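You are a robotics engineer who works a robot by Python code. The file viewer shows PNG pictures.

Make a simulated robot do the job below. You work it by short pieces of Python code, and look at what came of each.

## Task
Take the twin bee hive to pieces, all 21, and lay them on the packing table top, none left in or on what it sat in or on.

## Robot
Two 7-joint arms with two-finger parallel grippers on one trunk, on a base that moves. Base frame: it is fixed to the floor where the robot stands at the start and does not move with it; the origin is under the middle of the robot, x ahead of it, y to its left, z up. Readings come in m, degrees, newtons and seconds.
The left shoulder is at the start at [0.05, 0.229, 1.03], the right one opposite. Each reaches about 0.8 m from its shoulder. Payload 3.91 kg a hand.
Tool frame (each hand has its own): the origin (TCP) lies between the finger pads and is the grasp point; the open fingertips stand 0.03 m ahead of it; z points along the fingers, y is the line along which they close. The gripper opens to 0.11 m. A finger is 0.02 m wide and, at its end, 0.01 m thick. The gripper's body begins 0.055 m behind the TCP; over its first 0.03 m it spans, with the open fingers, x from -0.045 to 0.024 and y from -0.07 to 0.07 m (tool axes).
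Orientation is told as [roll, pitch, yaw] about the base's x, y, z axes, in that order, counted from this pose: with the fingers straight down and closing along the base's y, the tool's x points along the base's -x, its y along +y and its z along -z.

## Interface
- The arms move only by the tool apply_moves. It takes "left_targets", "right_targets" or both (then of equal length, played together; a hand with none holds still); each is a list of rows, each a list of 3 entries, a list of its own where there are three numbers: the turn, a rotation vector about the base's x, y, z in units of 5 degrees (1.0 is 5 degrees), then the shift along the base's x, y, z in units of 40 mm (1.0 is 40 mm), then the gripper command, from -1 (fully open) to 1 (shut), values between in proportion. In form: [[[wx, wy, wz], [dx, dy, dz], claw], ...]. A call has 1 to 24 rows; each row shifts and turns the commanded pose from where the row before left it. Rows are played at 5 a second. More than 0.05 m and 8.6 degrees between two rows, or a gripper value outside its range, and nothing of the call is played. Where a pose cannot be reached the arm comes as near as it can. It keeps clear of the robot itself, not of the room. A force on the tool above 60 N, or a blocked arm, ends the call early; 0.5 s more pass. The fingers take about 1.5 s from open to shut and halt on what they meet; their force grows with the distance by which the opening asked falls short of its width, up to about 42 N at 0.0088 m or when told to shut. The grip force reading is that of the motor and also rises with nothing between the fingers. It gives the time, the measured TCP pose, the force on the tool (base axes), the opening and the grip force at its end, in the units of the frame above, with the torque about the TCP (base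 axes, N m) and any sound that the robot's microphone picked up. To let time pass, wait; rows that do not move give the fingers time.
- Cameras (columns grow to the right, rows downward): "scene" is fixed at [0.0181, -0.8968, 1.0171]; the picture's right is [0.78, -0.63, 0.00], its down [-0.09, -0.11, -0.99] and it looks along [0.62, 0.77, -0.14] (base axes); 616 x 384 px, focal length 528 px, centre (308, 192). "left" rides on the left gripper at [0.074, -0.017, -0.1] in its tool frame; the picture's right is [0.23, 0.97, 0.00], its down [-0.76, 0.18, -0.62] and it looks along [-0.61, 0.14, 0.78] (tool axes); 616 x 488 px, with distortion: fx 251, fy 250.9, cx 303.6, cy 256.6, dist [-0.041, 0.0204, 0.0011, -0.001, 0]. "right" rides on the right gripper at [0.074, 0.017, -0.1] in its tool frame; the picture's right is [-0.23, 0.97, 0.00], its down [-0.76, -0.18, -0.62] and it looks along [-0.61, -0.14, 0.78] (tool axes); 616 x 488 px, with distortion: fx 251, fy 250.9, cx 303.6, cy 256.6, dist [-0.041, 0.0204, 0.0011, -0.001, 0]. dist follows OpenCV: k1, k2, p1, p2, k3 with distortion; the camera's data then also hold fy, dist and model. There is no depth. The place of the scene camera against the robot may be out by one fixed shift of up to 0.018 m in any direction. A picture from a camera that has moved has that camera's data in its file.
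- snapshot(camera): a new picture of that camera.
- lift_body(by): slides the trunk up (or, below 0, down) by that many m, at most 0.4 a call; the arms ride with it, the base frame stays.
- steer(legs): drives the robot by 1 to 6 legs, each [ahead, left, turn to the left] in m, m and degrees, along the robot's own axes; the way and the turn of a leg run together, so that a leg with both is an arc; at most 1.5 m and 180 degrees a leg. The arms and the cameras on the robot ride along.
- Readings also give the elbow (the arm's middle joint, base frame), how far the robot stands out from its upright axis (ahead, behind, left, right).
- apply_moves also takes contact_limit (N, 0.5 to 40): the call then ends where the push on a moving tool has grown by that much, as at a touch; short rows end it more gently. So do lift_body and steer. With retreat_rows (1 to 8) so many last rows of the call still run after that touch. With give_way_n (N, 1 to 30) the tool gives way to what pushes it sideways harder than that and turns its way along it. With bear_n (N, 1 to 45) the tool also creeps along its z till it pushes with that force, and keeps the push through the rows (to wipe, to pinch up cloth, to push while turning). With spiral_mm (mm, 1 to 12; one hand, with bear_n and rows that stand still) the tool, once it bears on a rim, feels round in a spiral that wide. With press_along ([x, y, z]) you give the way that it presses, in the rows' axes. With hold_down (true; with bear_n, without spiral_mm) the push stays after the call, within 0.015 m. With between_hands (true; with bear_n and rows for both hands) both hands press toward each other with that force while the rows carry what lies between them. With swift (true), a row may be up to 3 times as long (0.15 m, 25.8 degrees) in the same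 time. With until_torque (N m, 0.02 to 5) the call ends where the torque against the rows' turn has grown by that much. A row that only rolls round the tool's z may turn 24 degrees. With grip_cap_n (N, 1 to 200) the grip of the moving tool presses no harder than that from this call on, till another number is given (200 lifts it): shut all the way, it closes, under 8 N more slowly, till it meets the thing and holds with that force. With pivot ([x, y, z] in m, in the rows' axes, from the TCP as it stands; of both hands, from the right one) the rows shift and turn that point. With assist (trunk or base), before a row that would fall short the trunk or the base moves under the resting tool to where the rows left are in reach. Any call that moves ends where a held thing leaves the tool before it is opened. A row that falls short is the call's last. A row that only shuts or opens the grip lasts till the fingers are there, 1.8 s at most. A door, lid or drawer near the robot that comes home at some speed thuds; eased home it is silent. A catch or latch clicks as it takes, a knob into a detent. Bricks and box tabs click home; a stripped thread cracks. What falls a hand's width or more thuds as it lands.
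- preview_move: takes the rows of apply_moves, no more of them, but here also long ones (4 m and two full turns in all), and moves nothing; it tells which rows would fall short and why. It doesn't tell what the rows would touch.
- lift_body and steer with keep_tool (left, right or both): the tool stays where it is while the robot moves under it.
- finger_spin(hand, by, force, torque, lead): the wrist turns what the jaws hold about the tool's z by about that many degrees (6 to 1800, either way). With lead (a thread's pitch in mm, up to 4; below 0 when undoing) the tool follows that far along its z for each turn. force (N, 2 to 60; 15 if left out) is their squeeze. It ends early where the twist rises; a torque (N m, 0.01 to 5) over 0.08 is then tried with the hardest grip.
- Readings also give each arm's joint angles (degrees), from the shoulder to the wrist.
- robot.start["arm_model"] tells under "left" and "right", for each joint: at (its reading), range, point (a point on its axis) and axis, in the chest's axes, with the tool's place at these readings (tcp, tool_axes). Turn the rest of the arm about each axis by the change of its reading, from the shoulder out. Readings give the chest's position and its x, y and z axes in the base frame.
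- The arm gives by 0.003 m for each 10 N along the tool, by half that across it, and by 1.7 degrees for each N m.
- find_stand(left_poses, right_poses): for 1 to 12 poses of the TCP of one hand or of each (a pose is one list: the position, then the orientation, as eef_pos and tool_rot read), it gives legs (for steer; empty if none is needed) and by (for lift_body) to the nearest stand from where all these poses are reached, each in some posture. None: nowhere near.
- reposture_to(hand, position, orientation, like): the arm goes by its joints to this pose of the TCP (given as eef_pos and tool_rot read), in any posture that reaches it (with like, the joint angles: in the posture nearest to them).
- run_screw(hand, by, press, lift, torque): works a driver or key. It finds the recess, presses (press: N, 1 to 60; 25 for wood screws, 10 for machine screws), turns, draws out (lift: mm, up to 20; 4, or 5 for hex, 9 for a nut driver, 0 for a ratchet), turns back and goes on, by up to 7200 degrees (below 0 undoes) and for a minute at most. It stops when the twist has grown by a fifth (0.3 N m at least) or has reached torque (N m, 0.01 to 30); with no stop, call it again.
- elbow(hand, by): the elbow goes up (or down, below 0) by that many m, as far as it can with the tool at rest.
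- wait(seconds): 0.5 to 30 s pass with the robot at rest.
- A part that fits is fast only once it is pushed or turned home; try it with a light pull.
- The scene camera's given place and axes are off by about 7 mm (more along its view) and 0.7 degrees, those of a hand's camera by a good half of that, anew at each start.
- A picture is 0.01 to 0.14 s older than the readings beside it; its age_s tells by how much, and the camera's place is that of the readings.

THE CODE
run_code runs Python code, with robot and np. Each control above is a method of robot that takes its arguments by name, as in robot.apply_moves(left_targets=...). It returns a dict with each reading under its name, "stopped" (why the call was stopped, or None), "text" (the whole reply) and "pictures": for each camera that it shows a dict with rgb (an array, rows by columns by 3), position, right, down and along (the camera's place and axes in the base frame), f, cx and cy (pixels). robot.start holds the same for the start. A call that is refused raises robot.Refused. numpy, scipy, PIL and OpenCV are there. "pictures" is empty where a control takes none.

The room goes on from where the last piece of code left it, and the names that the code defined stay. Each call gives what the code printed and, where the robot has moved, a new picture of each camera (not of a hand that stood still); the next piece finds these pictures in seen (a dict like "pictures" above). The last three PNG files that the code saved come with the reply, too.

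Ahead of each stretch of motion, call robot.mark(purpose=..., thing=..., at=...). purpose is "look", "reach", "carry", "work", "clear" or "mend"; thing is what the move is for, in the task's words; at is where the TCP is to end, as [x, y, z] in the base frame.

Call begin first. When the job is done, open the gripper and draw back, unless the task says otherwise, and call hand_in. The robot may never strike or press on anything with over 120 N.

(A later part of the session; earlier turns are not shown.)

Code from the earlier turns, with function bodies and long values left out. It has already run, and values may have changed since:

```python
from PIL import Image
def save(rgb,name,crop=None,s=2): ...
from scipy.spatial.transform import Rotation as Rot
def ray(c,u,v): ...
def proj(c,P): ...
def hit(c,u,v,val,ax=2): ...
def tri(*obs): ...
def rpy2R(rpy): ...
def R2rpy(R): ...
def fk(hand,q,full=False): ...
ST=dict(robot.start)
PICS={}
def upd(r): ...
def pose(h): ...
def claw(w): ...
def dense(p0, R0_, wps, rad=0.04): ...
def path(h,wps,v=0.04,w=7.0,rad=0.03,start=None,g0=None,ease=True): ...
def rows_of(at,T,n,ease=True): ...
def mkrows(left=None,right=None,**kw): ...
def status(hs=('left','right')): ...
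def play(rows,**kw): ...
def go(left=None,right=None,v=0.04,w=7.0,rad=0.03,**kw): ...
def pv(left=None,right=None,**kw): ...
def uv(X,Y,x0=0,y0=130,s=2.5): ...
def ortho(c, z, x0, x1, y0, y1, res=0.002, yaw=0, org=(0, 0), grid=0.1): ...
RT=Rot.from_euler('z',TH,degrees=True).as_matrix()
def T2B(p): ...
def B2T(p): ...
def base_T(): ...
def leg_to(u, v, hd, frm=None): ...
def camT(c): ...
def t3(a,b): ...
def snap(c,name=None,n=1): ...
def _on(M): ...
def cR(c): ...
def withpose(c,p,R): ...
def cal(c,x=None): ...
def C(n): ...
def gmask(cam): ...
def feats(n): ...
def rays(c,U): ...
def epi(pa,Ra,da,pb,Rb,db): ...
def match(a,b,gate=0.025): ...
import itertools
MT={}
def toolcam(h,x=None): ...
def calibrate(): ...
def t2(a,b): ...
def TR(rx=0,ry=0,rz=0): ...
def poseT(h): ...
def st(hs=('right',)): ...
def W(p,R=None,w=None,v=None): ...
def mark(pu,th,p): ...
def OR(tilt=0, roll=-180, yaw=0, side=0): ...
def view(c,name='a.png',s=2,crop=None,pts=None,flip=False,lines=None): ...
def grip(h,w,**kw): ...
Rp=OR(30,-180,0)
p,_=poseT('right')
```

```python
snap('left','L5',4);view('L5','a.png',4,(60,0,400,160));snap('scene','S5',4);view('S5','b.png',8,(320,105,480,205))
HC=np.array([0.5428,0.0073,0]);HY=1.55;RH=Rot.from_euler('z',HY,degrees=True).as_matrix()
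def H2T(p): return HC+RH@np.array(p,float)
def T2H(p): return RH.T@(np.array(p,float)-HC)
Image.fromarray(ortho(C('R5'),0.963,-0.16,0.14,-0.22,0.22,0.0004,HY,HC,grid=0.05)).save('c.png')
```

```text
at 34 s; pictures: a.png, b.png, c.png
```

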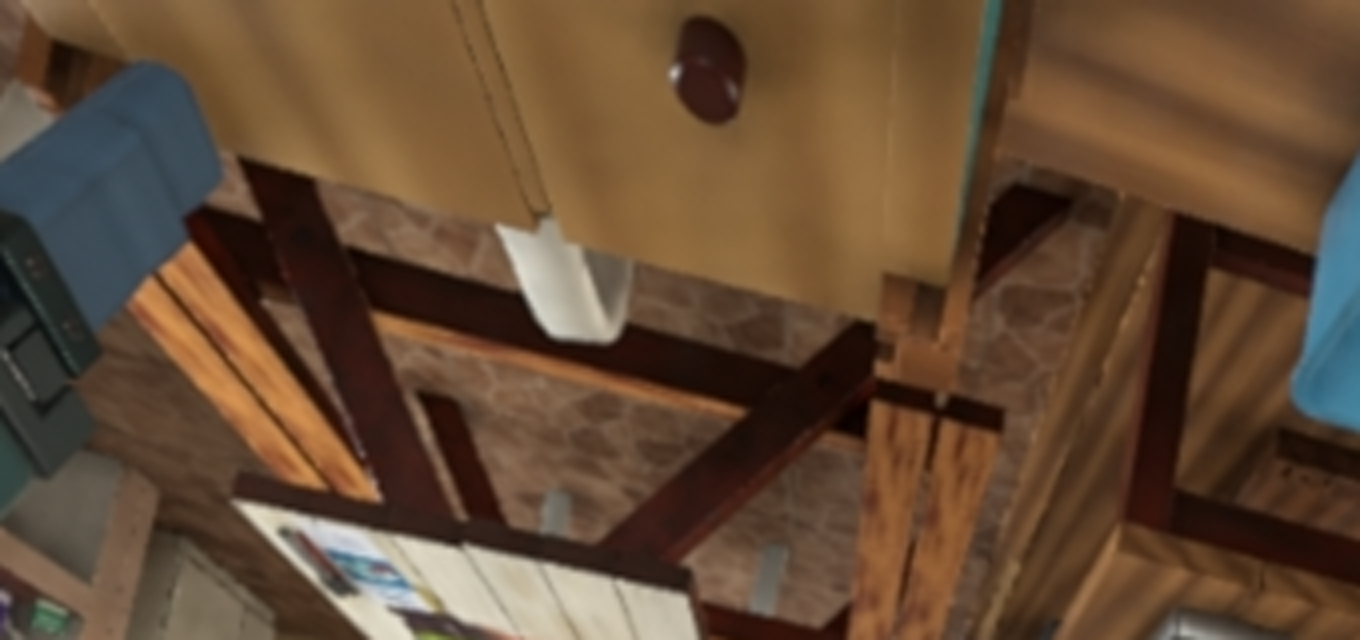

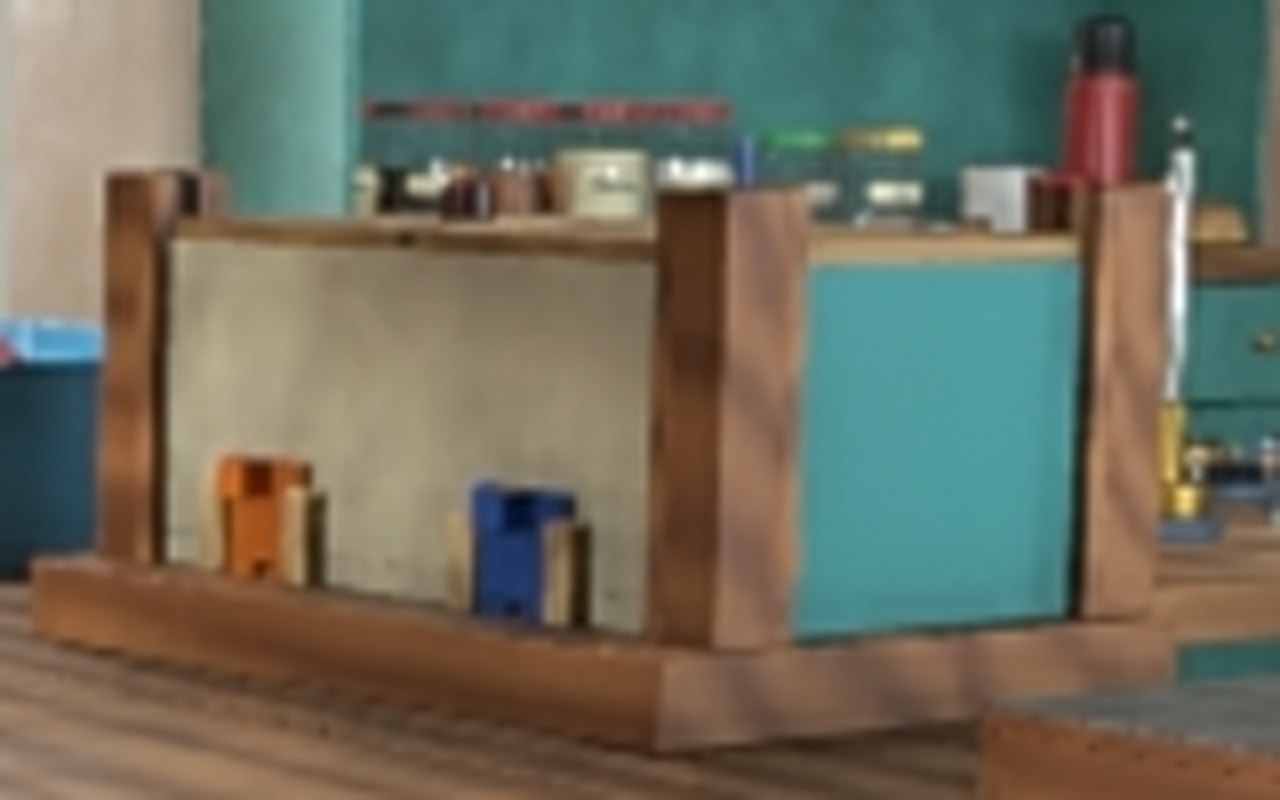

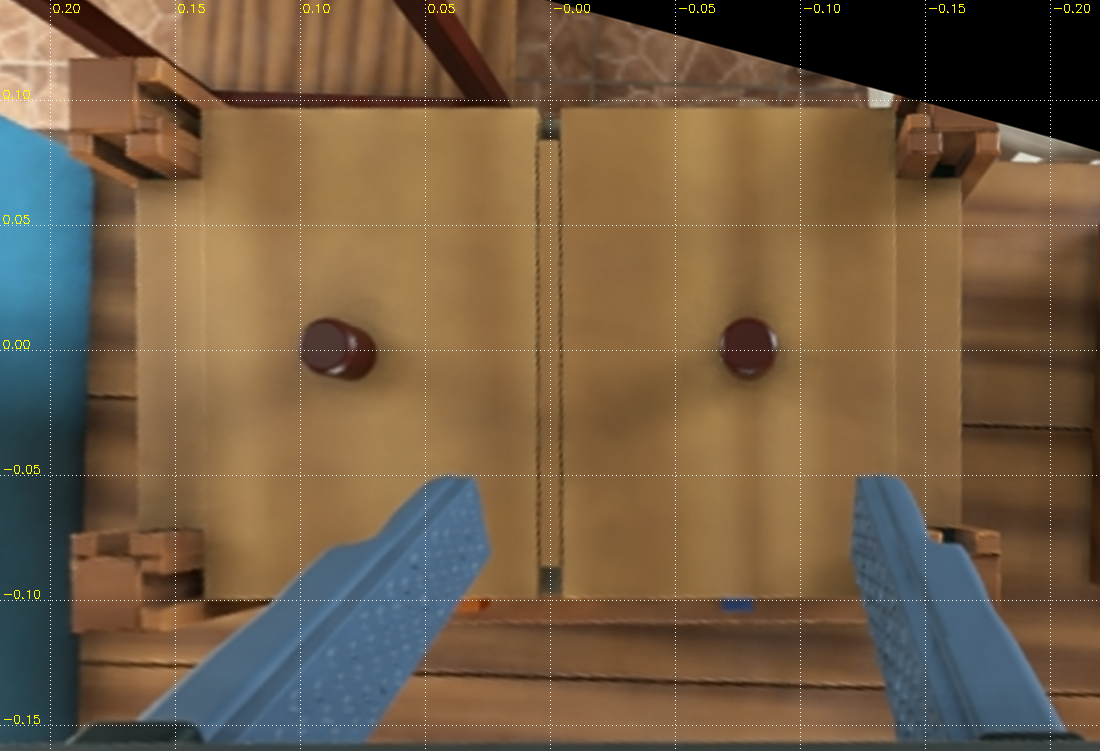

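```python
l=C('L5');r=C('R5')
def tt(a,b):
    p,e=tri((l,60+a[0]/4,a[1]/4),(r,b[0]/2.5,b[1]/2.5));return T2H(p),e
print('knob L top',tt((709,92),(410,436)))
print('left cover back inner corner',tt((533,233),(529,137)))
print('right cover back inner',tt((497,223),(554,129)))
print('left cover back outer',tt((876,325),(236,232)))
print('post BL top outer',tt((952,395),(101,208)))
print('knob R',T2H(hit(r,794/2.5,343/2.5,0.979)))
print('roof on table',hit(r,1190/2.5,62/2.5,0.831),hit(r,1197/2.5,517/2.5,0.831),hit(r,1175/2.5,512/2.5,0.803))
for z in(0.80,0.805,0.81):
  print(z,'far edge',hit(l,60+1120/4,190/4,z),hit(l,60+1320/4,250/4,z),hit(r,1040/2.5,55/2.5,z),hit(C('R4'),1365/2.5,66/2.5,z),hit(C('L2'),*uv(450,445,150,250,3.5),z),hit(C('R2'),*uv(900,508,50,250,3.5),z))
Image.fromarray(np.hstack([ortho(C(n),0.803,0.0,0.75,0.1,0.6,0.001) for n in('L1','L2','R5')])).save('c.png')
```

```text
knob L top (array([-0.0015,  0.0787,  0.9802]), [0.0001, 0.0001])
left cover back inner corner (array([ 0.0857, -0.0012,  0.9767]), [0.0032, 0.0032])
right cover back inner (array([ 0.0828, -0.0127,  0.98  ]), [0.0043, 0.0043])
left cover back outer (array([0.0933, 0.134 , 0.9681]), [0.0006, 0.0006])
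post BL top outer (array([0.1036, 0.1708, 0.9837]), [0.0, 0.0])
knob R [-0.0021 -0.0796  0.979 ]
roof on table [ 0.667 -0.292  0.831] [ 0.4344 -0.2911  0.831 ] [ 0.4358 -0.2931  0.803 ]
0.8 far edge [0.7043 0.248  0.8   ] [0.7019 0.361  0.8   ] [ 0.703  -0.2313  0.8   ] [ 0.7043 -0.3213  0.8   ] [0.7016 0.3336 0.8   ] [ 0.6983 -0.1969  0.8   ]
0.805 far edge [0.6994 0.2473 0.805 ] [0.697  0.3591 0.805 ] [ 0.7005 -0.2295  0.805 ] [ 0.702  -0.3174  0.805 ] [0.6947 0.3323 0.805 ] [ 0.6917 -0.1969  0.805 ]
0.81 far edge [0.6945 0.2465 0.81  ] [0.6922 0.3572 0.81  ] [ 0.698  -0.2277  0.81  ] [ 0.6996 -0.3136  0.81  ] [0.6879 0.331  0.81  ] [ 0.685  -0.1969  0.81  ]
at 34 s; pictures: c.png
```

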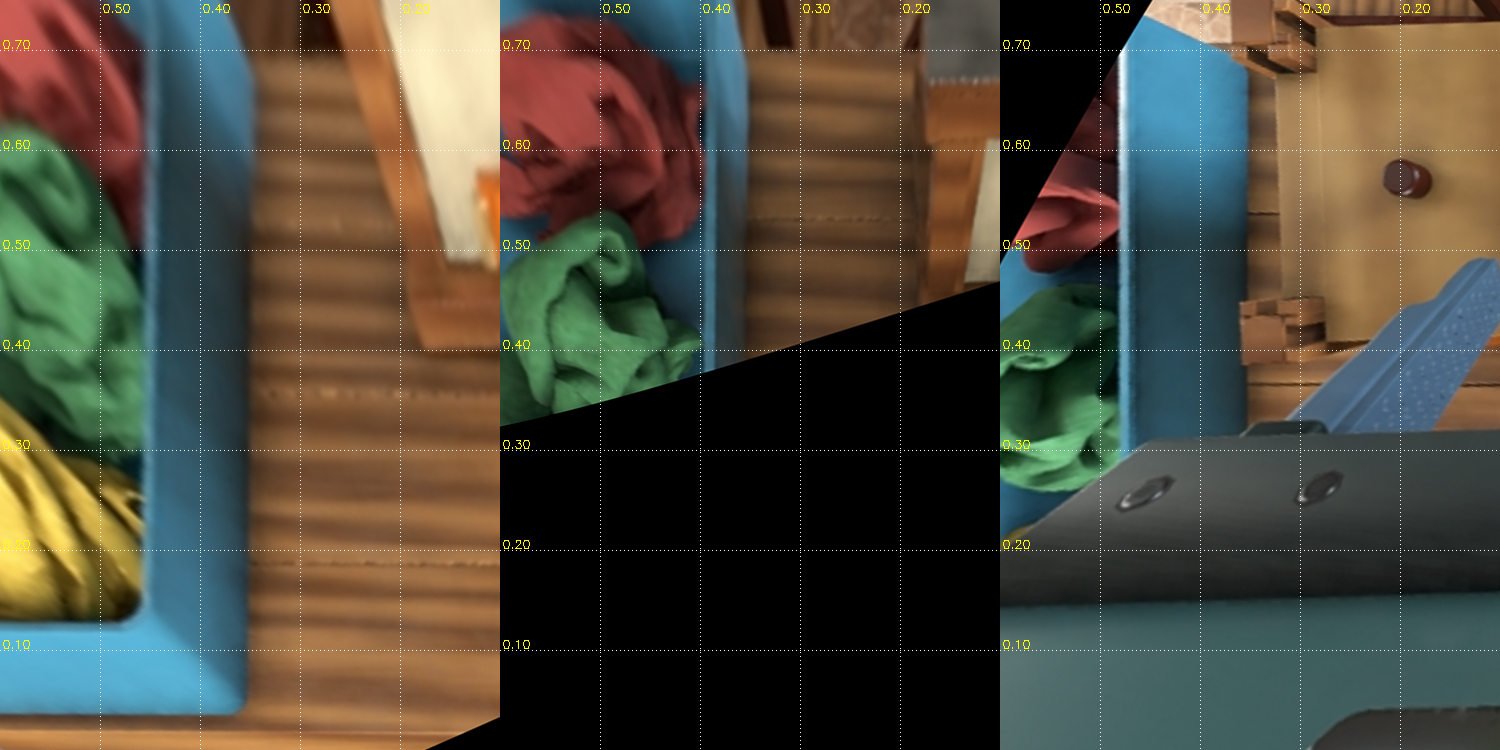

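```python
ZT=0.801
a=ortho(C('R1'),ZT,-0.05,0.75,-1.0,0.1,0.0015);b=ortho(C('R0'),ZT,-0.05,0.75,-1.0,0.1,0.0015);c_=ortho(C('R2'),ZT,-0.05,0.75,-1.0,0.1,0.0015);d=ortho(C('L0'),ZT,-0.05,0.75,-0.5,0.6,0.0015)
Image.fromarray(np.vstack([np.hstack([a,b]),np.hstack([c_,d])])).save('a.png')
def knob_tcp(k,R,zc,back=0.003):
    # TCP so that the lowest finger corner is at height zc, 'back' short of the knob's axis
    Rt=RT.T@R;off=Rt@np.array([-0.01,0,0.03]);f=Rt[:,0].copy();f[2]=0;f/=np.linalg.norm(f)
    return np.array([k[0],k[1],zc])-f*back-off
kR=H2T([-0.002,-0.0796,0]);kL=H2T([-0.0015,0.0787,0])
Rk=OR(22,-180,-25);gR=knob_tcp(kR,Rk,0.969);print(kR,gR)
Rk2=OR(22,-180,-25-HY);dR=knob_tcp([0.122,-0.83,0],Rk2,ZT+0.012)
print(pv(right=[W(gR+[-0.01,0,0.04],Rk,0.05),W(gR),W(gR+[0,0,0.04]),W([0.25,-0.6,1.0]),W(dR+[0,0,0.04],Rk2),W(dR)]))
```

```text
[ 0.543  -0.0723  0.    ] [ 0.5385 -0.0702  1.0006]
every row is in reach
at 34 s; pictures: scene, a.png
```

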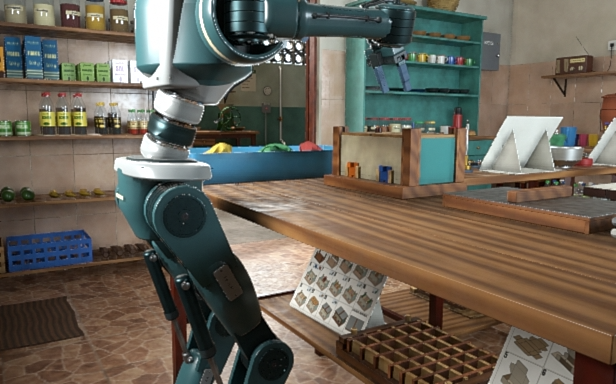

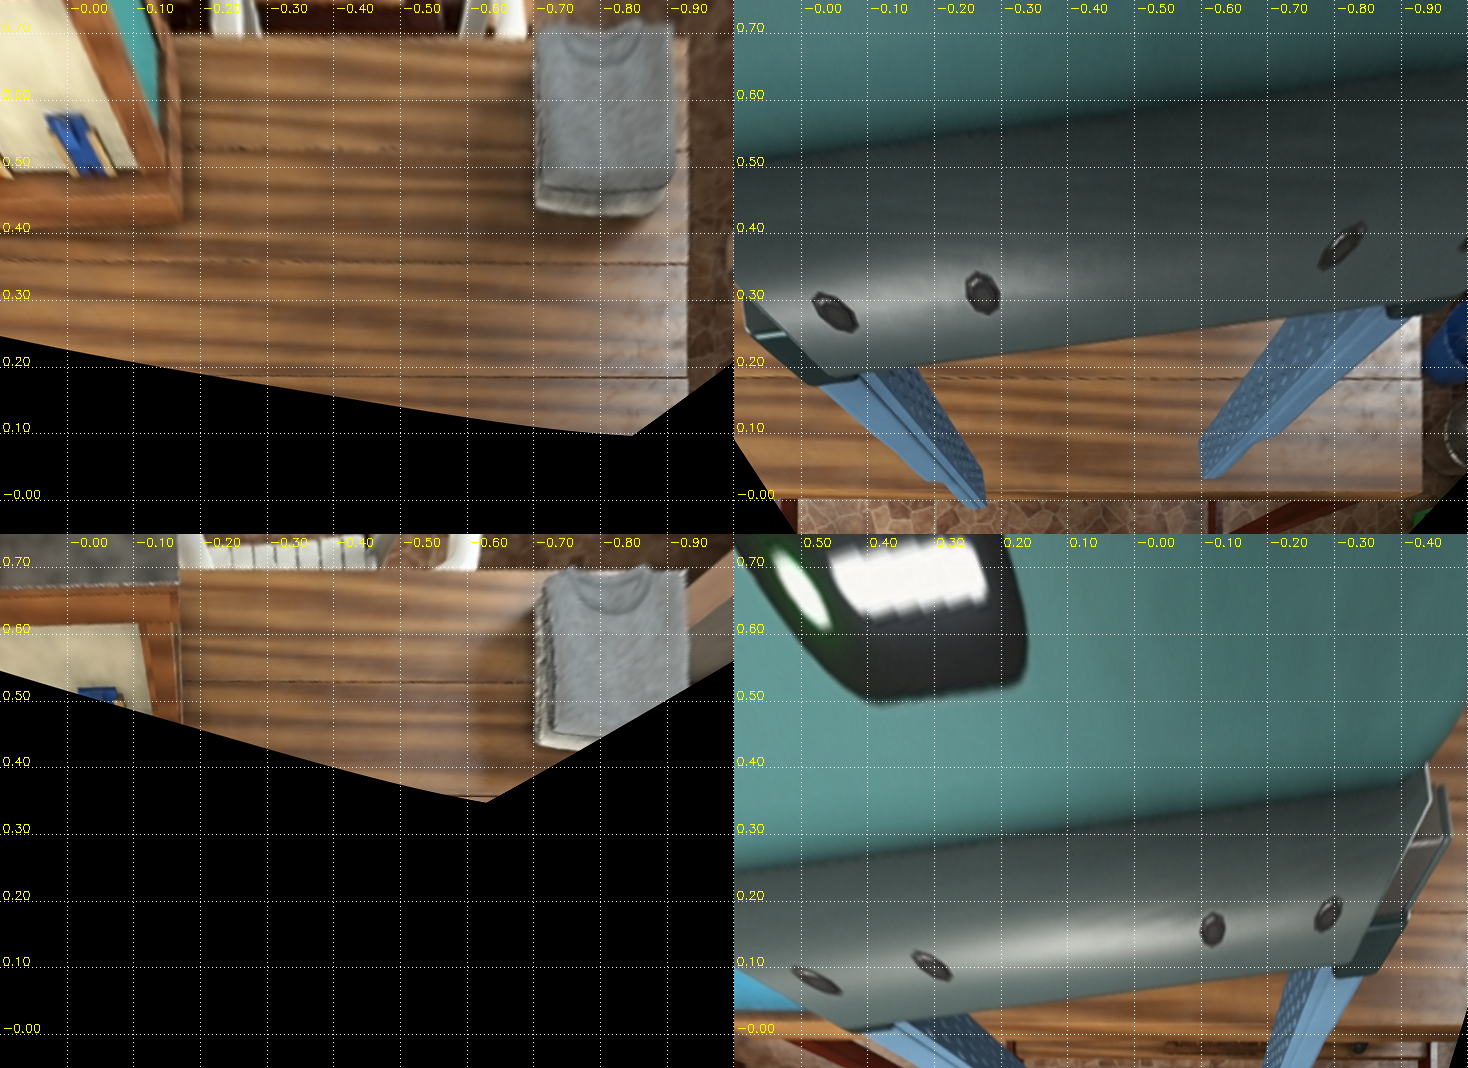

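```python
mark('reach','right inner cover',gR)
go(right=[W(gR+[-0.004,0.002,0.035],Rk,0.046),W(gR+[0,0,0.012],Rk,0.04,0.015)],rad=0.02);st()
snap('right','R6',3)
cir=[H2T([-0.002+0.011*np.cos(a),-0.0796+0.011*np.sin(a),0.98]) for a in np.linspace(0,6.28,16)]
view('R6',s=4,crop=(180,120,420,300),pts=cir)
```

```text
right T [ 0.5358 -0.0703  1.0108] rpy [ -0.2  21.6 154.7] F [-0.3  0.3  0. ] M [-0.01 -0.   -0.02] open 0.0405 gf 0.1 elb [ 0.252 -0.243  1.171] q [83.9, 1.5, -78.9, 48.1, -122.3, 86.7, 71.1]
t 36.2 stopped None base [-0.1119 -0.0257  0.2   ] chest z 1.1999 []
at 36 s; pictures: scene, right, a.png
```

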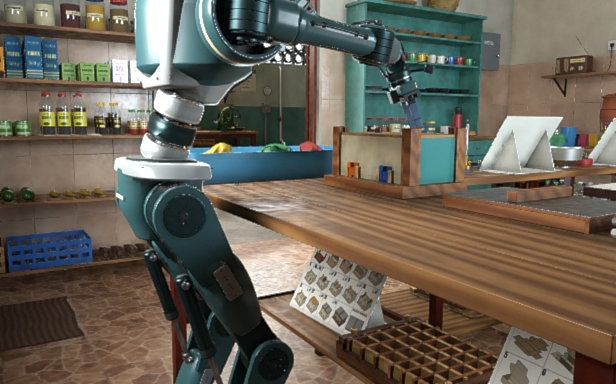

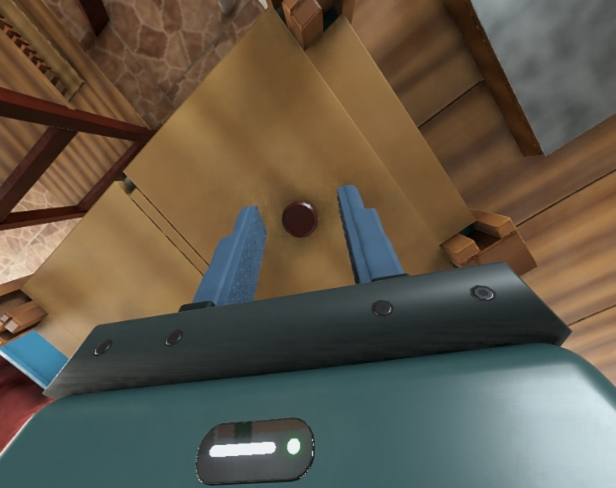

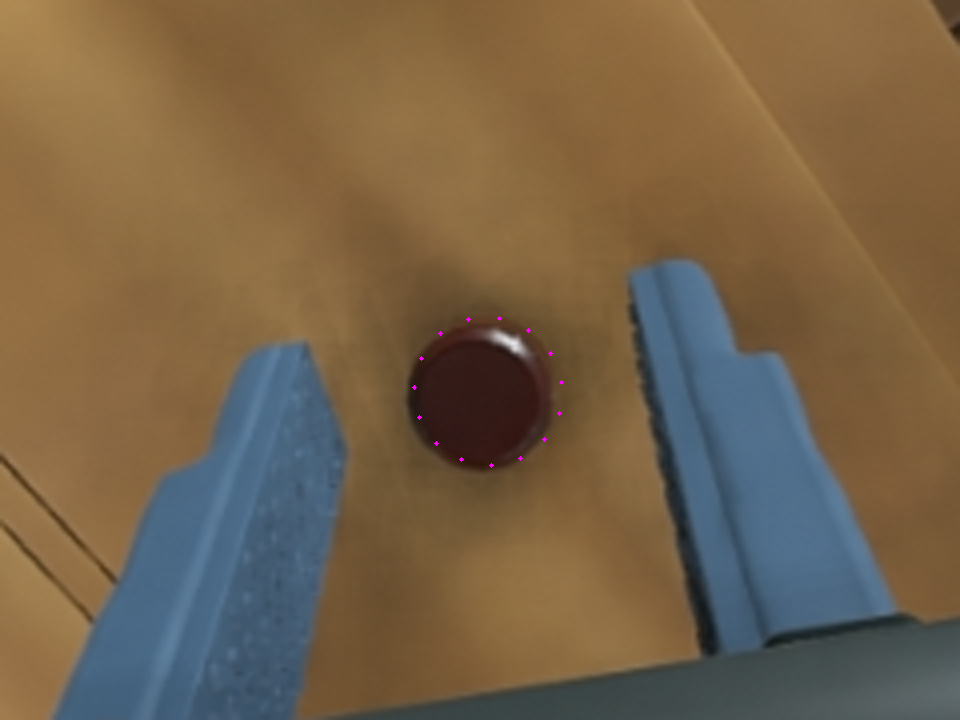

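```python
c=C('R6');k=hit(c,180+479/4,120+398/4,0.98);print(k,T2H(k))
r=C('R5')
for a,b in(((126,172),(554,129)),((273,7),(903,24))): print(T2H(tri((c,*a),(r,b[0]/2.5,b[1]/2.5))[0]))
gR=knob_tcp(k,Rk,0.968)
go(right=[W(gR,Rk,0.034)],v=0.004,contact_limit=4);st()
grip('right',0);st()
mark('carry','right inner cover',gR+[0,0,0.045])
p,_=poseT('right');go(right=[W(p+[0,0,0.045])],v=0.015,contact_limit=15);st()
view(snap('scene'),'c.png',6,(310,80,490,210))
```

```text
[ 0.5431 -0.0708  0.98  ] [-0.0018 -0.0781  0.98  ]
[ 0.0918 -0.0072  0.9705]
[ 0.0889 -0.1344  0.9751]
right T [ 0.539  -0.0698  1.0008] rpy [ -0.2  22.1 155.2] F [0.3 0.2 0.2] M [0.01 0.02 0.  ] open 0.034 gf 0.1 elb [ 0.249 -0.239  1.165] q [83.0, 0.9, -79.5, 47.1, -122.9, 85.2, 70.8]
t 37.6 stopped None base [-0.1119 -0.0257  0.3   ] chest z 1.1999 []
right T [ 0.539  -0.07    1.0008] rpy [ -0.1  22.1 155.2] F [-0.3 -0.8  1. ] M [0.01 0.04 0.02] open 0.0208 gf 42.4 elb [ 0.249 -0.239  1.165] q [83.0, 0.9, -79.5, 47.1, -123.0, 85.2, 70.8]
t 38.2 stopped None base [-0.1119 -0.0257  0.2   ] chest z 1.1999 []
right T [ 0.5408 -0.0692  1.0443] rpy [ -0.2  22.1 155.2] F [-0.5  0.3 -1.1] M [ 0.02  0.01 -0.01] open 0.0207 gf 42.2 elb [ 0.254 -0.239  1.19 ] q [87.2, 0.5, -78.0, 46.5, -121.0, 88.8, 69.2]
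t 40.4 stopped None base [-0.1119 -0.0257  0.3   ] chest z 1.1999 []
at 40 s; pictures: scene, right, c.png
```

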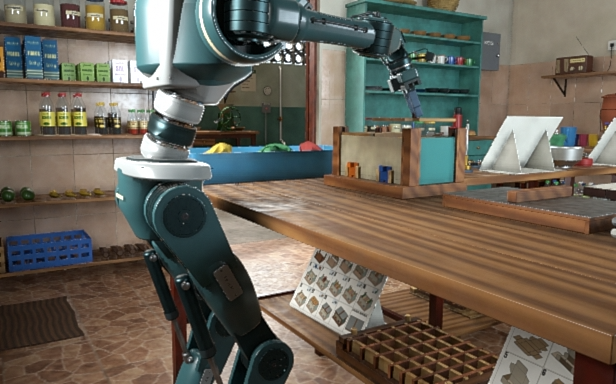

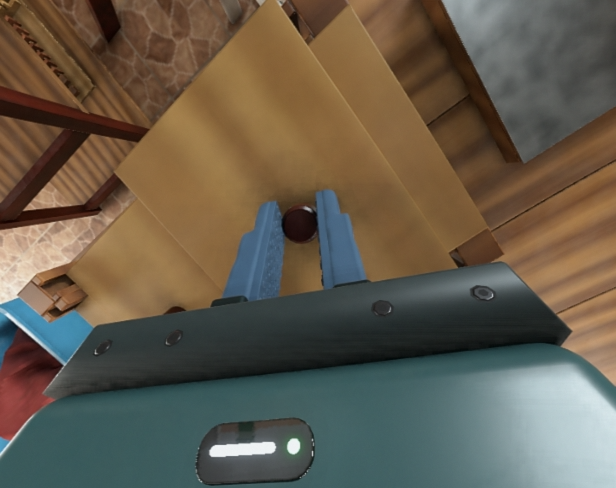

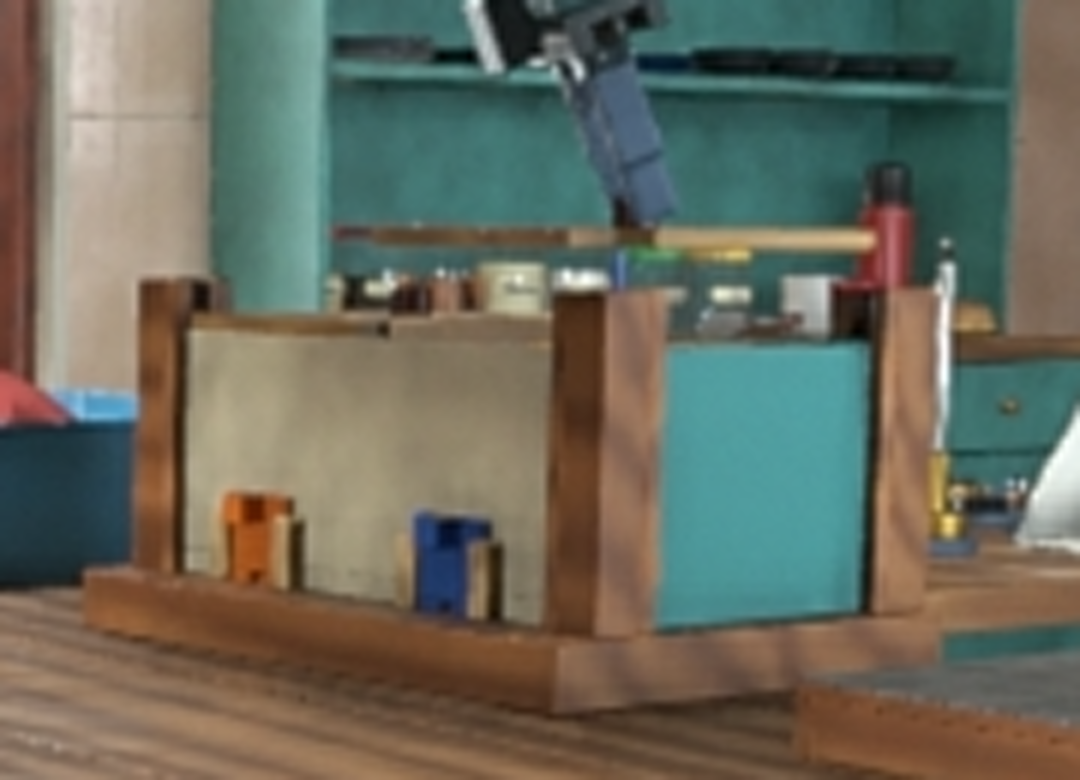

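```python
dR=knob_tcp([0.119,-0.836,0],Rk2,ZT+0.011)
RkL=OR(30,180,0);gL=knob_tcp(kL,RkL,0.968)
wr=[W([0.40,-0.30,1.06]),W([0.14,-0.76,0.97],Rk2),W(dR+[0,0,0.05]),W(dR+[0,0,0.012],None,None,0.025)]
wl=[W([0.43,0.16,1.2],OR(39,90,0),0.09),W([0.49,0.09,1.09],RkL,0.07)]
print(pv(left=wl,right=wr,w=8.3))
mark('carry','right inner cover',dR)
go(left=wl,right=wr,w=8.3,v=0.045,rad=0.08);st(('left','right'))
p,_=poseT('right');go(right=[W([dR[0],dR[1],dR[2]-0.004])],v=0.003,contact_limit=3);st()
snap('left','L7',4);view('L7',s=2.5)
```

```text
every row is in reach
left T [0.49   0.0887 1.091 ] rpy [   0.2   30.2 -179.7] F [-0.   0.3  0.5] M [-0.01 -0.   -0.01] open 0.0708 gf 0.1 elb [0.222 0.329 1.185] q [85.3, 27.0, -74.0, 86.6, -120.5, 86.8, 56.0]
right T [ 0.1145 -0.8331  0.8582] rpy [  0.4  22.1 153.4] F [-0.4  0.1 -0.9] M [-0.    0.01  0.  ] open 0.0207 gf 42.2 elb [-0.059 -0.57   1.19 ] q [83.6, 92.6, -136.5, 44.6, -27.1, 39.2, -48.3]
t 45.4 stopped None base [-0.1119 -0.0257  0.2   ] chest z 1.2044 []
STOPPED: stopped in row 8 (right hand): the force on the tool changed by as much as was asked; the commanded pose now lies on the row's line, as far along as the tool got
right T [ 0.1131 -0.8353  0.8418] rpy [  0.2  22.2 153.2] F [-0.2 -0.2 -0.6] M [ 0.04 -0.11  0.  ] open 0.0207 gf 42.0 elb [-0.042 -0.566  1.182] q [80.6, 89.3, -142.2, 41.9, -13.7, 38.5, -54.8]
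t 47.7 stopped stopped in row 8 (right hand): the force on the tool changed by as much as was asked; the commanded pose now lies on the row's line, as far along as the tool got base [-0.1119 -0.0257  0.2   ] chest z 1.1983 []
at 48 s; pictures: scene, right, left, a.png
```

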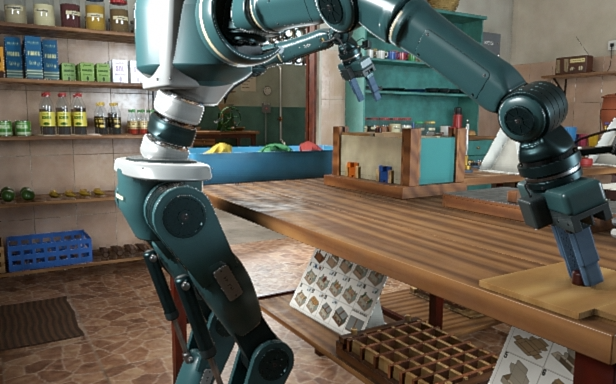

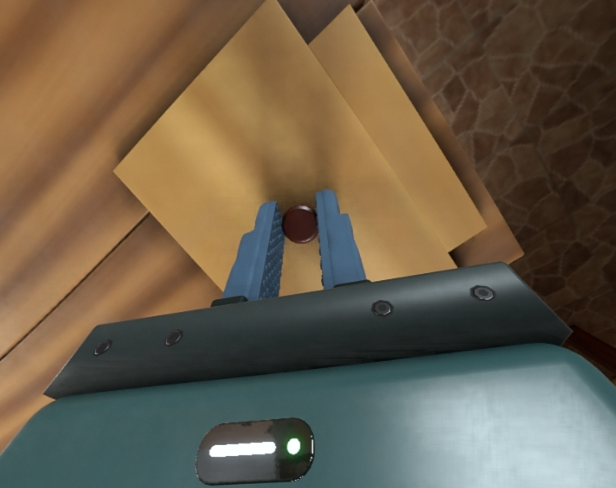

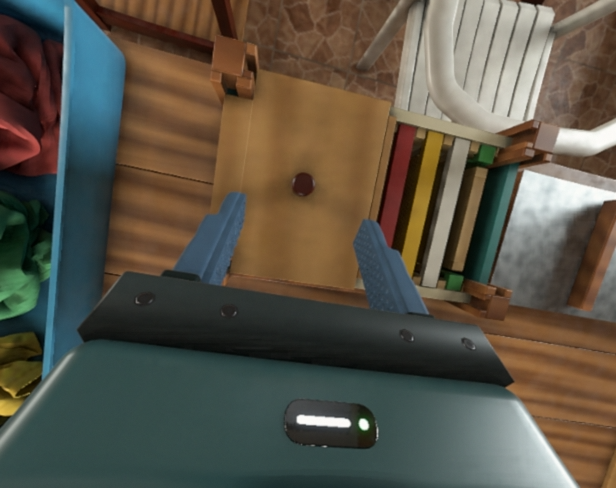

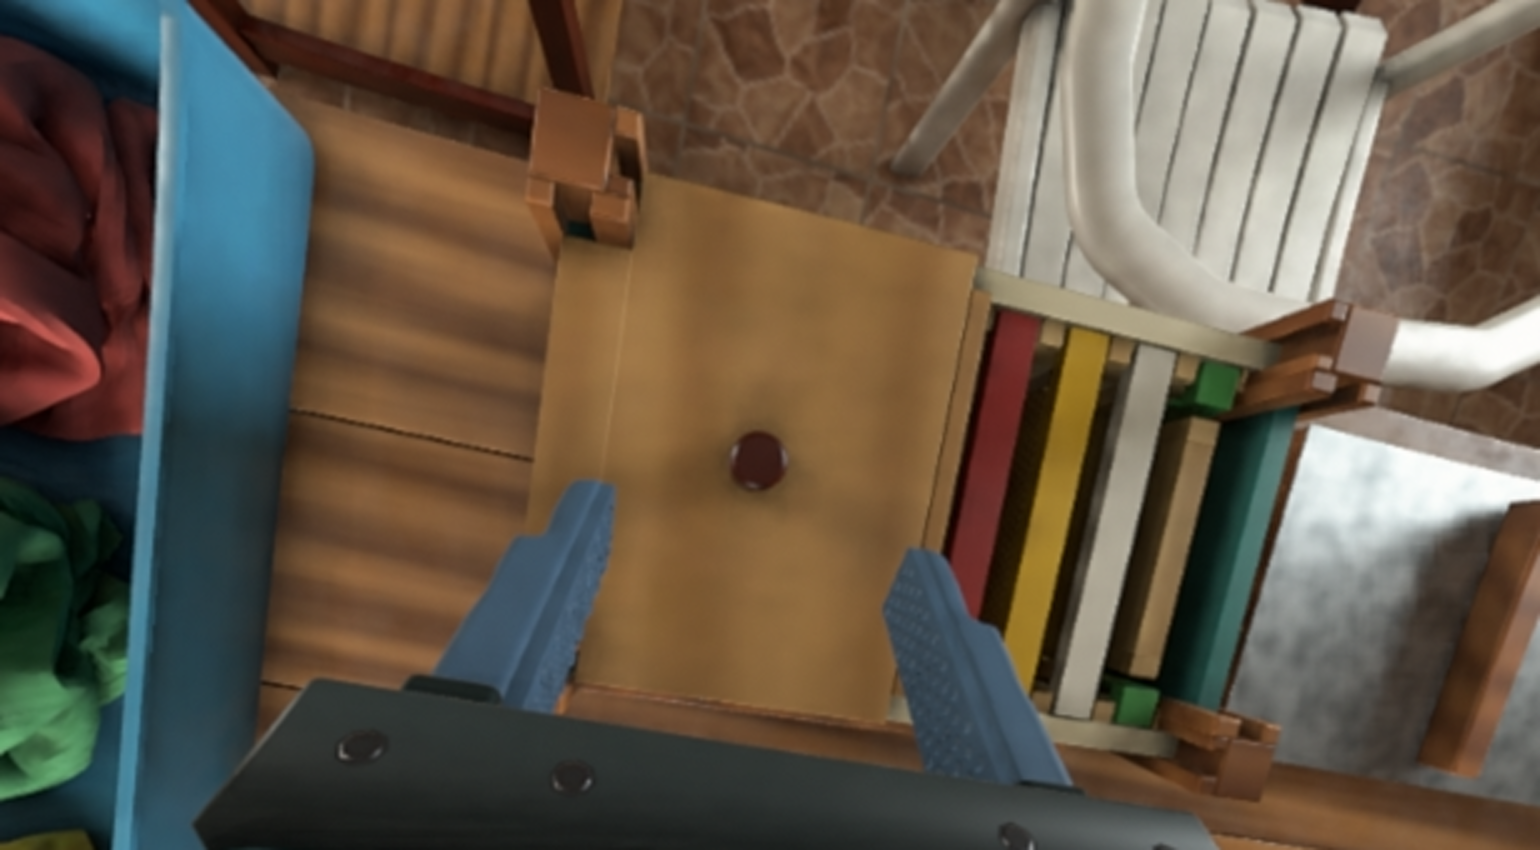

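```python
c=C('L7');k=hit(c,758/2.5,460/2.5,0.98);print(k,T2H(k))
print('tub bottom edge',hit(c,313/2.5,160/2.5,ZT),hit(c,290/2.5,410/2.5,ZT),hit(c,262/2.5,685/2.5,ZT))
print('tub rim', [hit(c,180/2.5,30/2.5,z) for z in(0.9,0.92)],[hit(c,135/2.5,800/2.5,z) for z in(0.9,0.92)])
print(tri((c,172/2.5,10/2.5),(C('L2'),*uv(438,330,150,250,3.5))))
Image.fromarray(ortho(c,0.955,-0.12,0.12,-0.2,0.03,0.00025,HY,HC,grid=0.02)).save('a.png')
view('L7','b.png',6,(370,100,550,320))
Image.fromarray(ortho(c,ZT,0.35,0.75,0.1,0.45,0.0005,grid=0.05)).save('c.png')
```

```text
[0.5391 0.0851 0.98  ] [-0.0016  0.0779  0.98  ]
tub bottom edge [0.6779 0.354  0.801 ] [0.5367 0.3528 0.801 ] [0.3647 0.3528 0.801 ]
tub rim [array([0.6703, 0.3473, 0.9   ]), array([0.6598, 0.3322, 0.92  ])] [array([0.3302, 0.3459, 0.9   ]), array([0.341 , 0.3308, 0.92  ])]
(array([0.6751, 0.3501, 0.9071]), [0.0044, 0.0044])
at 48 s; pictures: a.png, b.png, c.png
```

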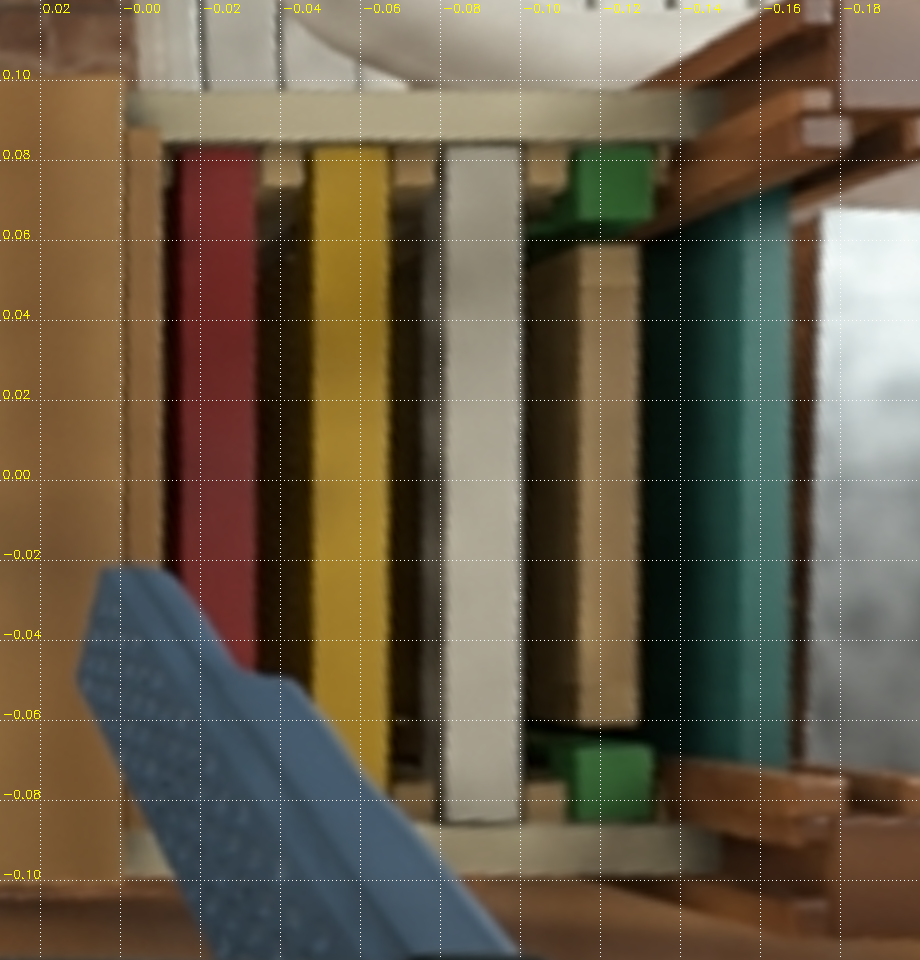

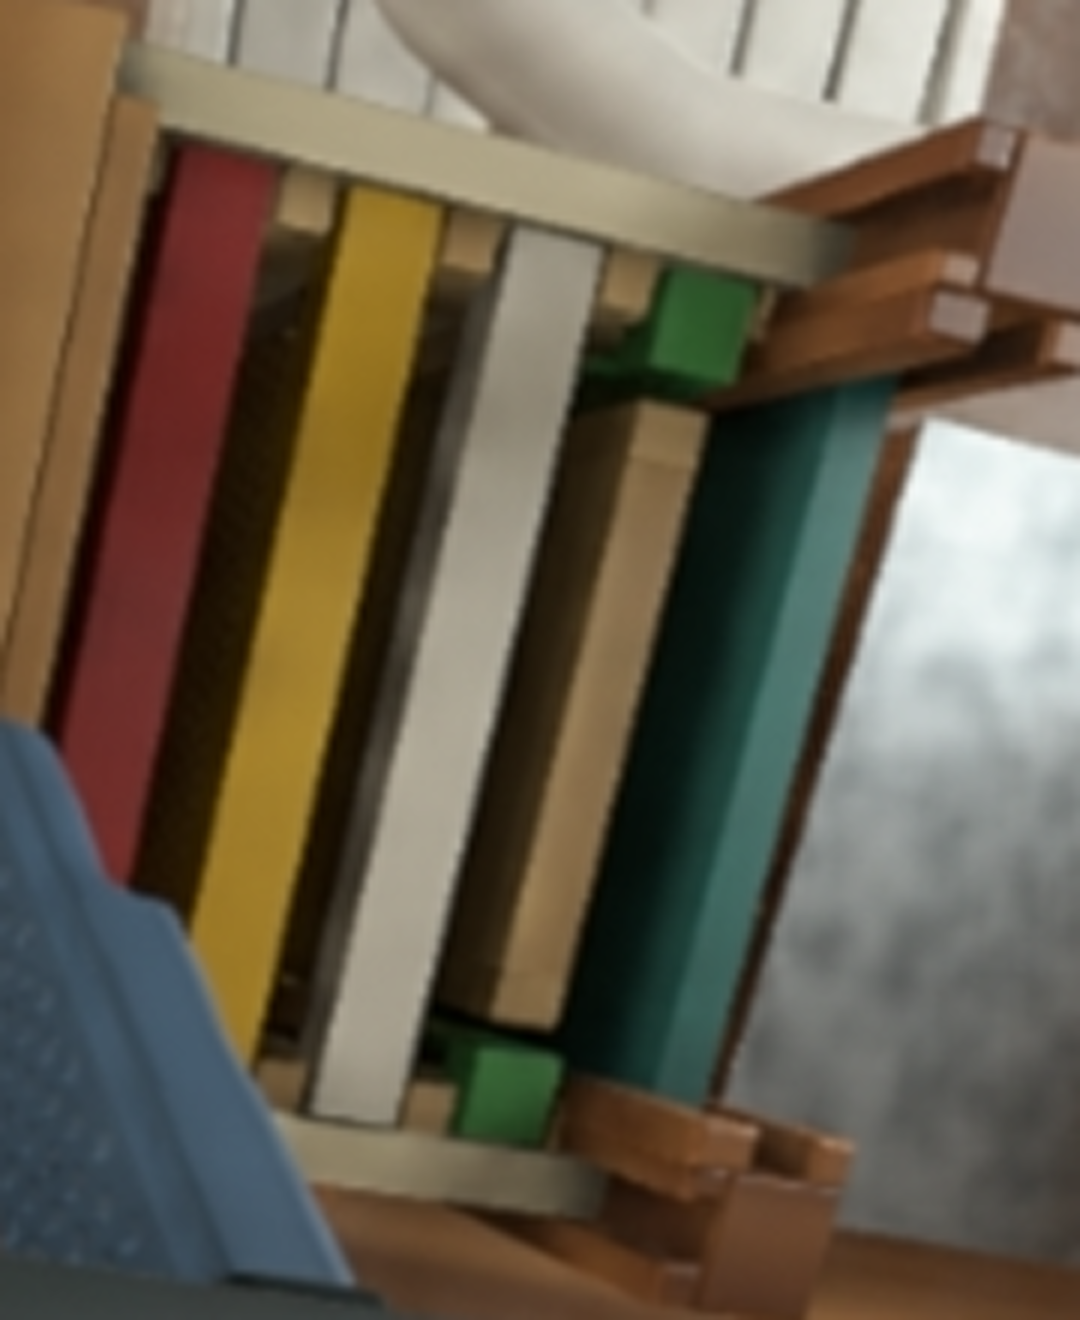

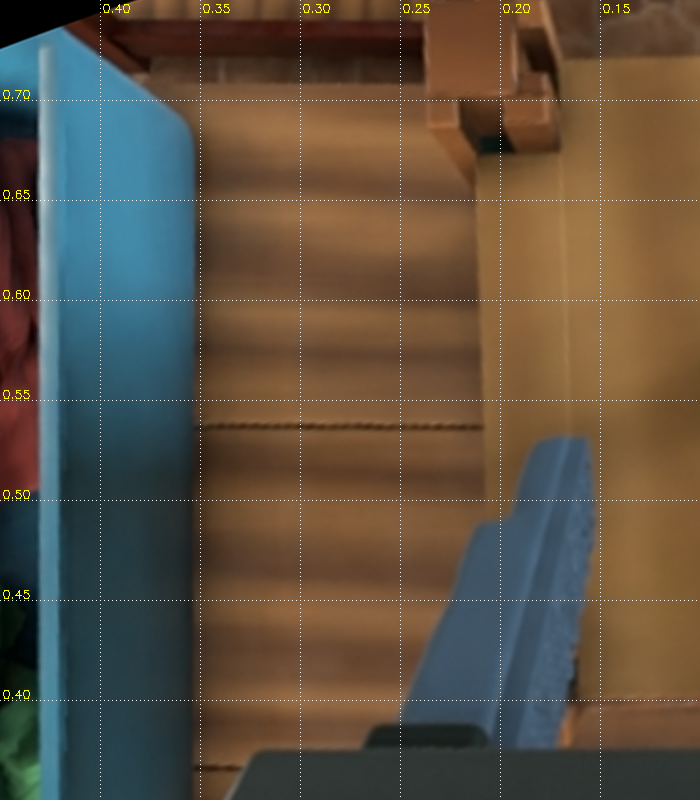

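```python
snap('right','R7',3)
names=['L0','R0','L1','R1','L2','R2','L3','R3','R4','R5','L7','R6']
for a,b in itertools.combinations(names,2):
    if (a,b) in MT: continue
    if np.linalg.norm(PICS[a]['position']-PICS[b]['position'])<0.03: continue
    m=match(a,b,0.008)
    if m is not None and len(m[0])>=10: MT[a,b]=m
print({k:len(v[0]) for k,v in MT.items()})
calibrate()
Image.fromarray(np.hstack([ortho(C(n),0.83,0.36,0.72,0.12,0.40,0.0006,grid=0.05) for n in('L2','L5','L1')])).save('a.png')
Image.fromarray(ortho(C('R7'),ZT+0.008,-0.02,0.26,-0.98,-0.7,0.0004,grid=0.05)).save('b.png')
```

```text
{('L0', 'R0'): 285, ('L1', 'R1'): 50, ('L1', 'L2'): 208, ('L1', 'R2'): 64, ('R1', 'L2'): 24, ('R1', 'R2'): 171, ('L2', 'R2'): 36, ('L1', 'L3'): 208, ('L1', 'R3'): 50, ('R1', 'L3'): 46, ('R1', 'R3'): 145, ('L2', 'L3'): 582, ('L2', 'R3'): 39, ('R2', 'L3'): 53, ('R2', 'R3'): 435, ('L3', 'R3'): 49, ('R4', 'R5'): 56, ('R4', 'L7'): 18, ('R4', 'R6'): 65, ('R5', 'L7'): 25, ('R5', 'R6'): 80, ('L7', 'R6'): 28}
left deg [0.08 0.11 0.18] mm [-0.5  0.5 -4.4] sd [0.14 0.08 0.07] [0.2 0.7 1.2]
right deg [-0.36  0.01 -0.13] mm [2.4 2.8 6. ] sd [0.14 0.07 0.06] [0.2 0.7 1.2]
geom [ 0.0095  0.0301  0.0551  0.0226 -0.0625  0.0249  0.0454] pt res [np.float64(0.6), np.float64(0.3), np.float64(0.4), np.float64(0.4)] epi med [np.float64(0.36), np.float64(0.38), np.float64(0.48), np.float64(0.4), np.float64(0.24), np.float64(0.36), np.float64(0.34), np.float64(0.46), np.float64(0.43), np.float64(0.4), np.float64(0.38), np.float64(0.34), np.float64(0.33), np.float64(0.34), np.float64(0.38), np.float64(0.33), np.float64(0.23), np.float64(0.19), np.float64(0.15), np.float64(0.33), np.float64(0.19), np.float64(0.19)]
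at 48 s; pictures: a.png, b.png
```

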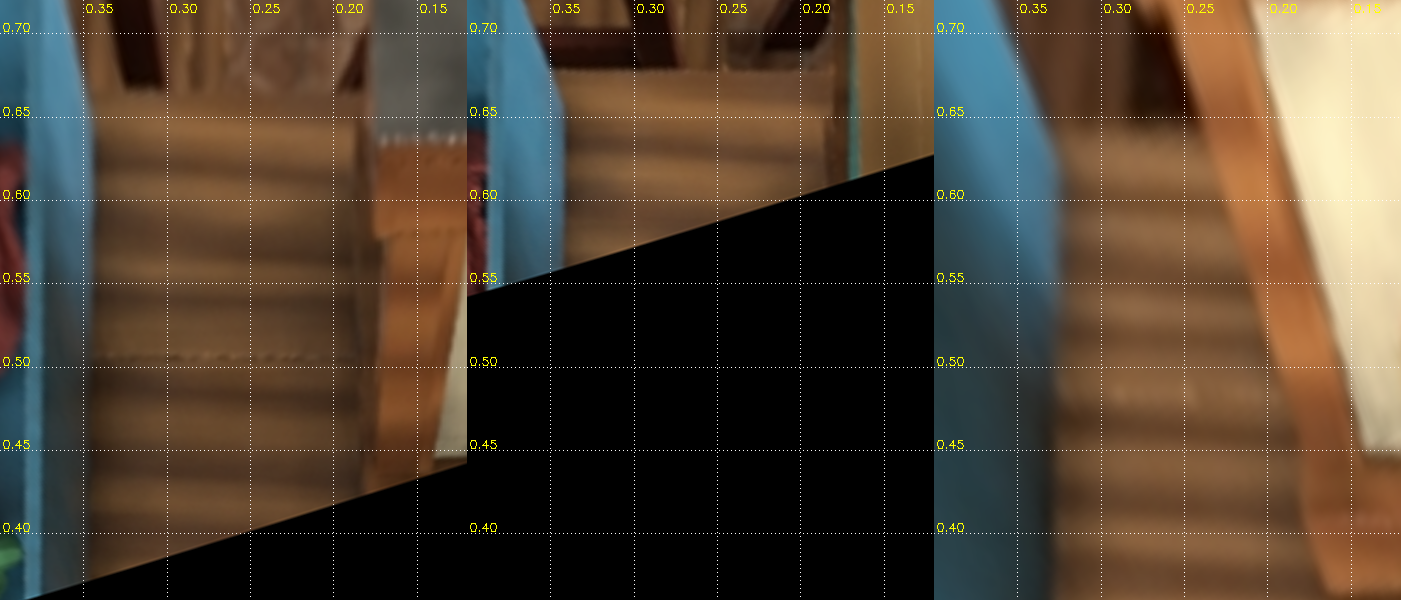

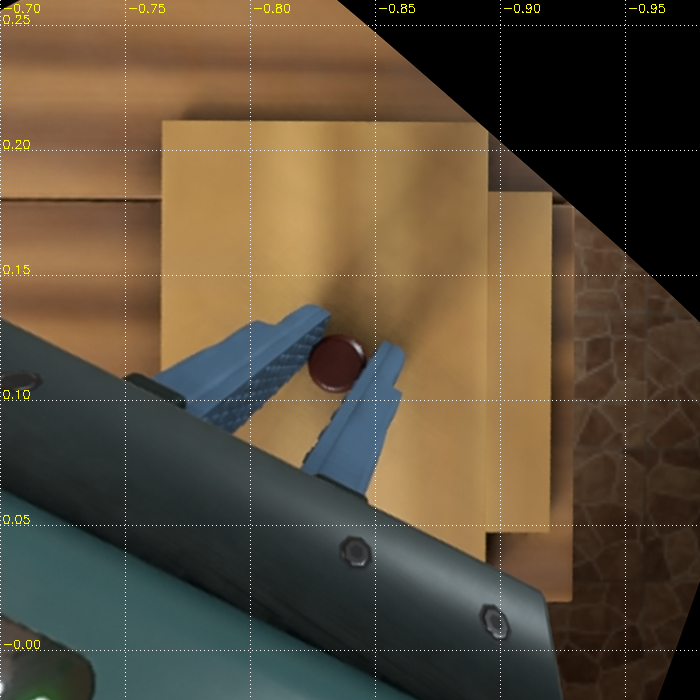

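```python
c=C('L7');k=hit(c,758/2.5,460/2.5,0.98);kL=k;gL=knob_tcp(kL,RkL,0.9685);print(k,gL)
mark('clear','right inner cover',[0.13,-0.8,0.92])
grip('right',0.04)
pr,_=poseT('right')
mark('reach','left inner cover',gL)
go(left=[W(gL+[-0.006,0,0.04],RkL,0.046),W(gL+[0,0,0.008],RkL,0.036,0.015)],right=[W(pr+[0,0,0.04]),W(pr+[0.03,0.05,0.10])],rad=0.02);st(('left','right'))
go(left=[W(gL,RkL,0.034)],v=0.004,contact_limit=4);st(('left',))
snap('left','L8',2)
grip('left',0);st(('left',))
mark('carry','left inner cover',gL+[0,0,0.045])
p,_=poseT('left');go(left=[W(p+[0,0,0.048])],v=0.015,contact_limit=15);st(('left',))
snap('left','L9',2)
view(snap('scene'),'c.png',6,(310,80,490,210))
c=C('L9');p,_=poseT('left')
Image.fromarray(ortho(c,p[2]-0.0335,0.41,0.68,-0.03,0.22,0.0003,grid=0.02)).save('b.png')
```

```text
[0.5388 0.0851 0.98  ] [0.5295 0.0851 0.9995]
left T [0.5286 0.0847 1.0055] rpy [   0.    29.9 -179.9] F [0.  0.5 0. ] M [-0.05  0.01  0.  ] open 0.0361 gf 0.0 elb [0.229 0.301 1.147] q [79.6, 22.5, -78.0, 74.9, -124.7, 76.2, 52.4]
right T [ 0.1426 -0.7846  0.9408] rpy [  0.1  22.2 153.2] F [ 0.2 -0.5 -0.6] M [-0.02  0.02  0.  ] open 0.0398 gf 0.0 elb [-0.125 -0.559  1.218] q [69.9, 107.6, -95.6, 71.1, -69.4, 47.3, -15.8]
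t 50.2 stopped None base [-0.1119 -0.0257  0.2   ] chest z 1.196 []
left T [0.5306 0.0843 1.0006] rpy [   0.    29.9 -179.8] F [-1.   0.8 -0.2] M [ 0.01  0.   -0.01] open 0.034 gf 0.0 elb [0.229 0.303 1.145] q [79.2, 22.2, -78.2, 74.1, -125.0, 75.6, 52.1]
t 51.4 stopped None base [-0.1119 -0.0257  0.2   ] chest z 1.196 []
left T [0.5306 0.0843 1.0006] rpy [   0.    29.9 -179.9] F [0.3 0.1 0.7] M [-0.01  0.03  0.06] open 0.0208 gf 42.4 elb [0.229 0.303 1.145] q [79.2, 22.2, -78.2, 74.1, -125.0, 75.6, 52.1]
t 52.2 stopped None base [-0.1119 -0.0257  0.2   ] chest z 1.196 []
left T [0.5311 0.0851 1.0491] rpy [   0.    29.9 -179.9] F [ 0.1 -0.2 -0.8] M [ 0.01  0.01 -0.03] open 0.0208 gf 41.7 elb [0.234 0.301 1.164] q [83.4, 22.0, -76.1, 74.0, -122.0, 79.9, 50.4]
t 54.5 stopped None base [-0.1119 -0.0257  0.2   ] chest z 1.196 []
at 55 s; pictures: scene, right, left, c.png, b.png
```

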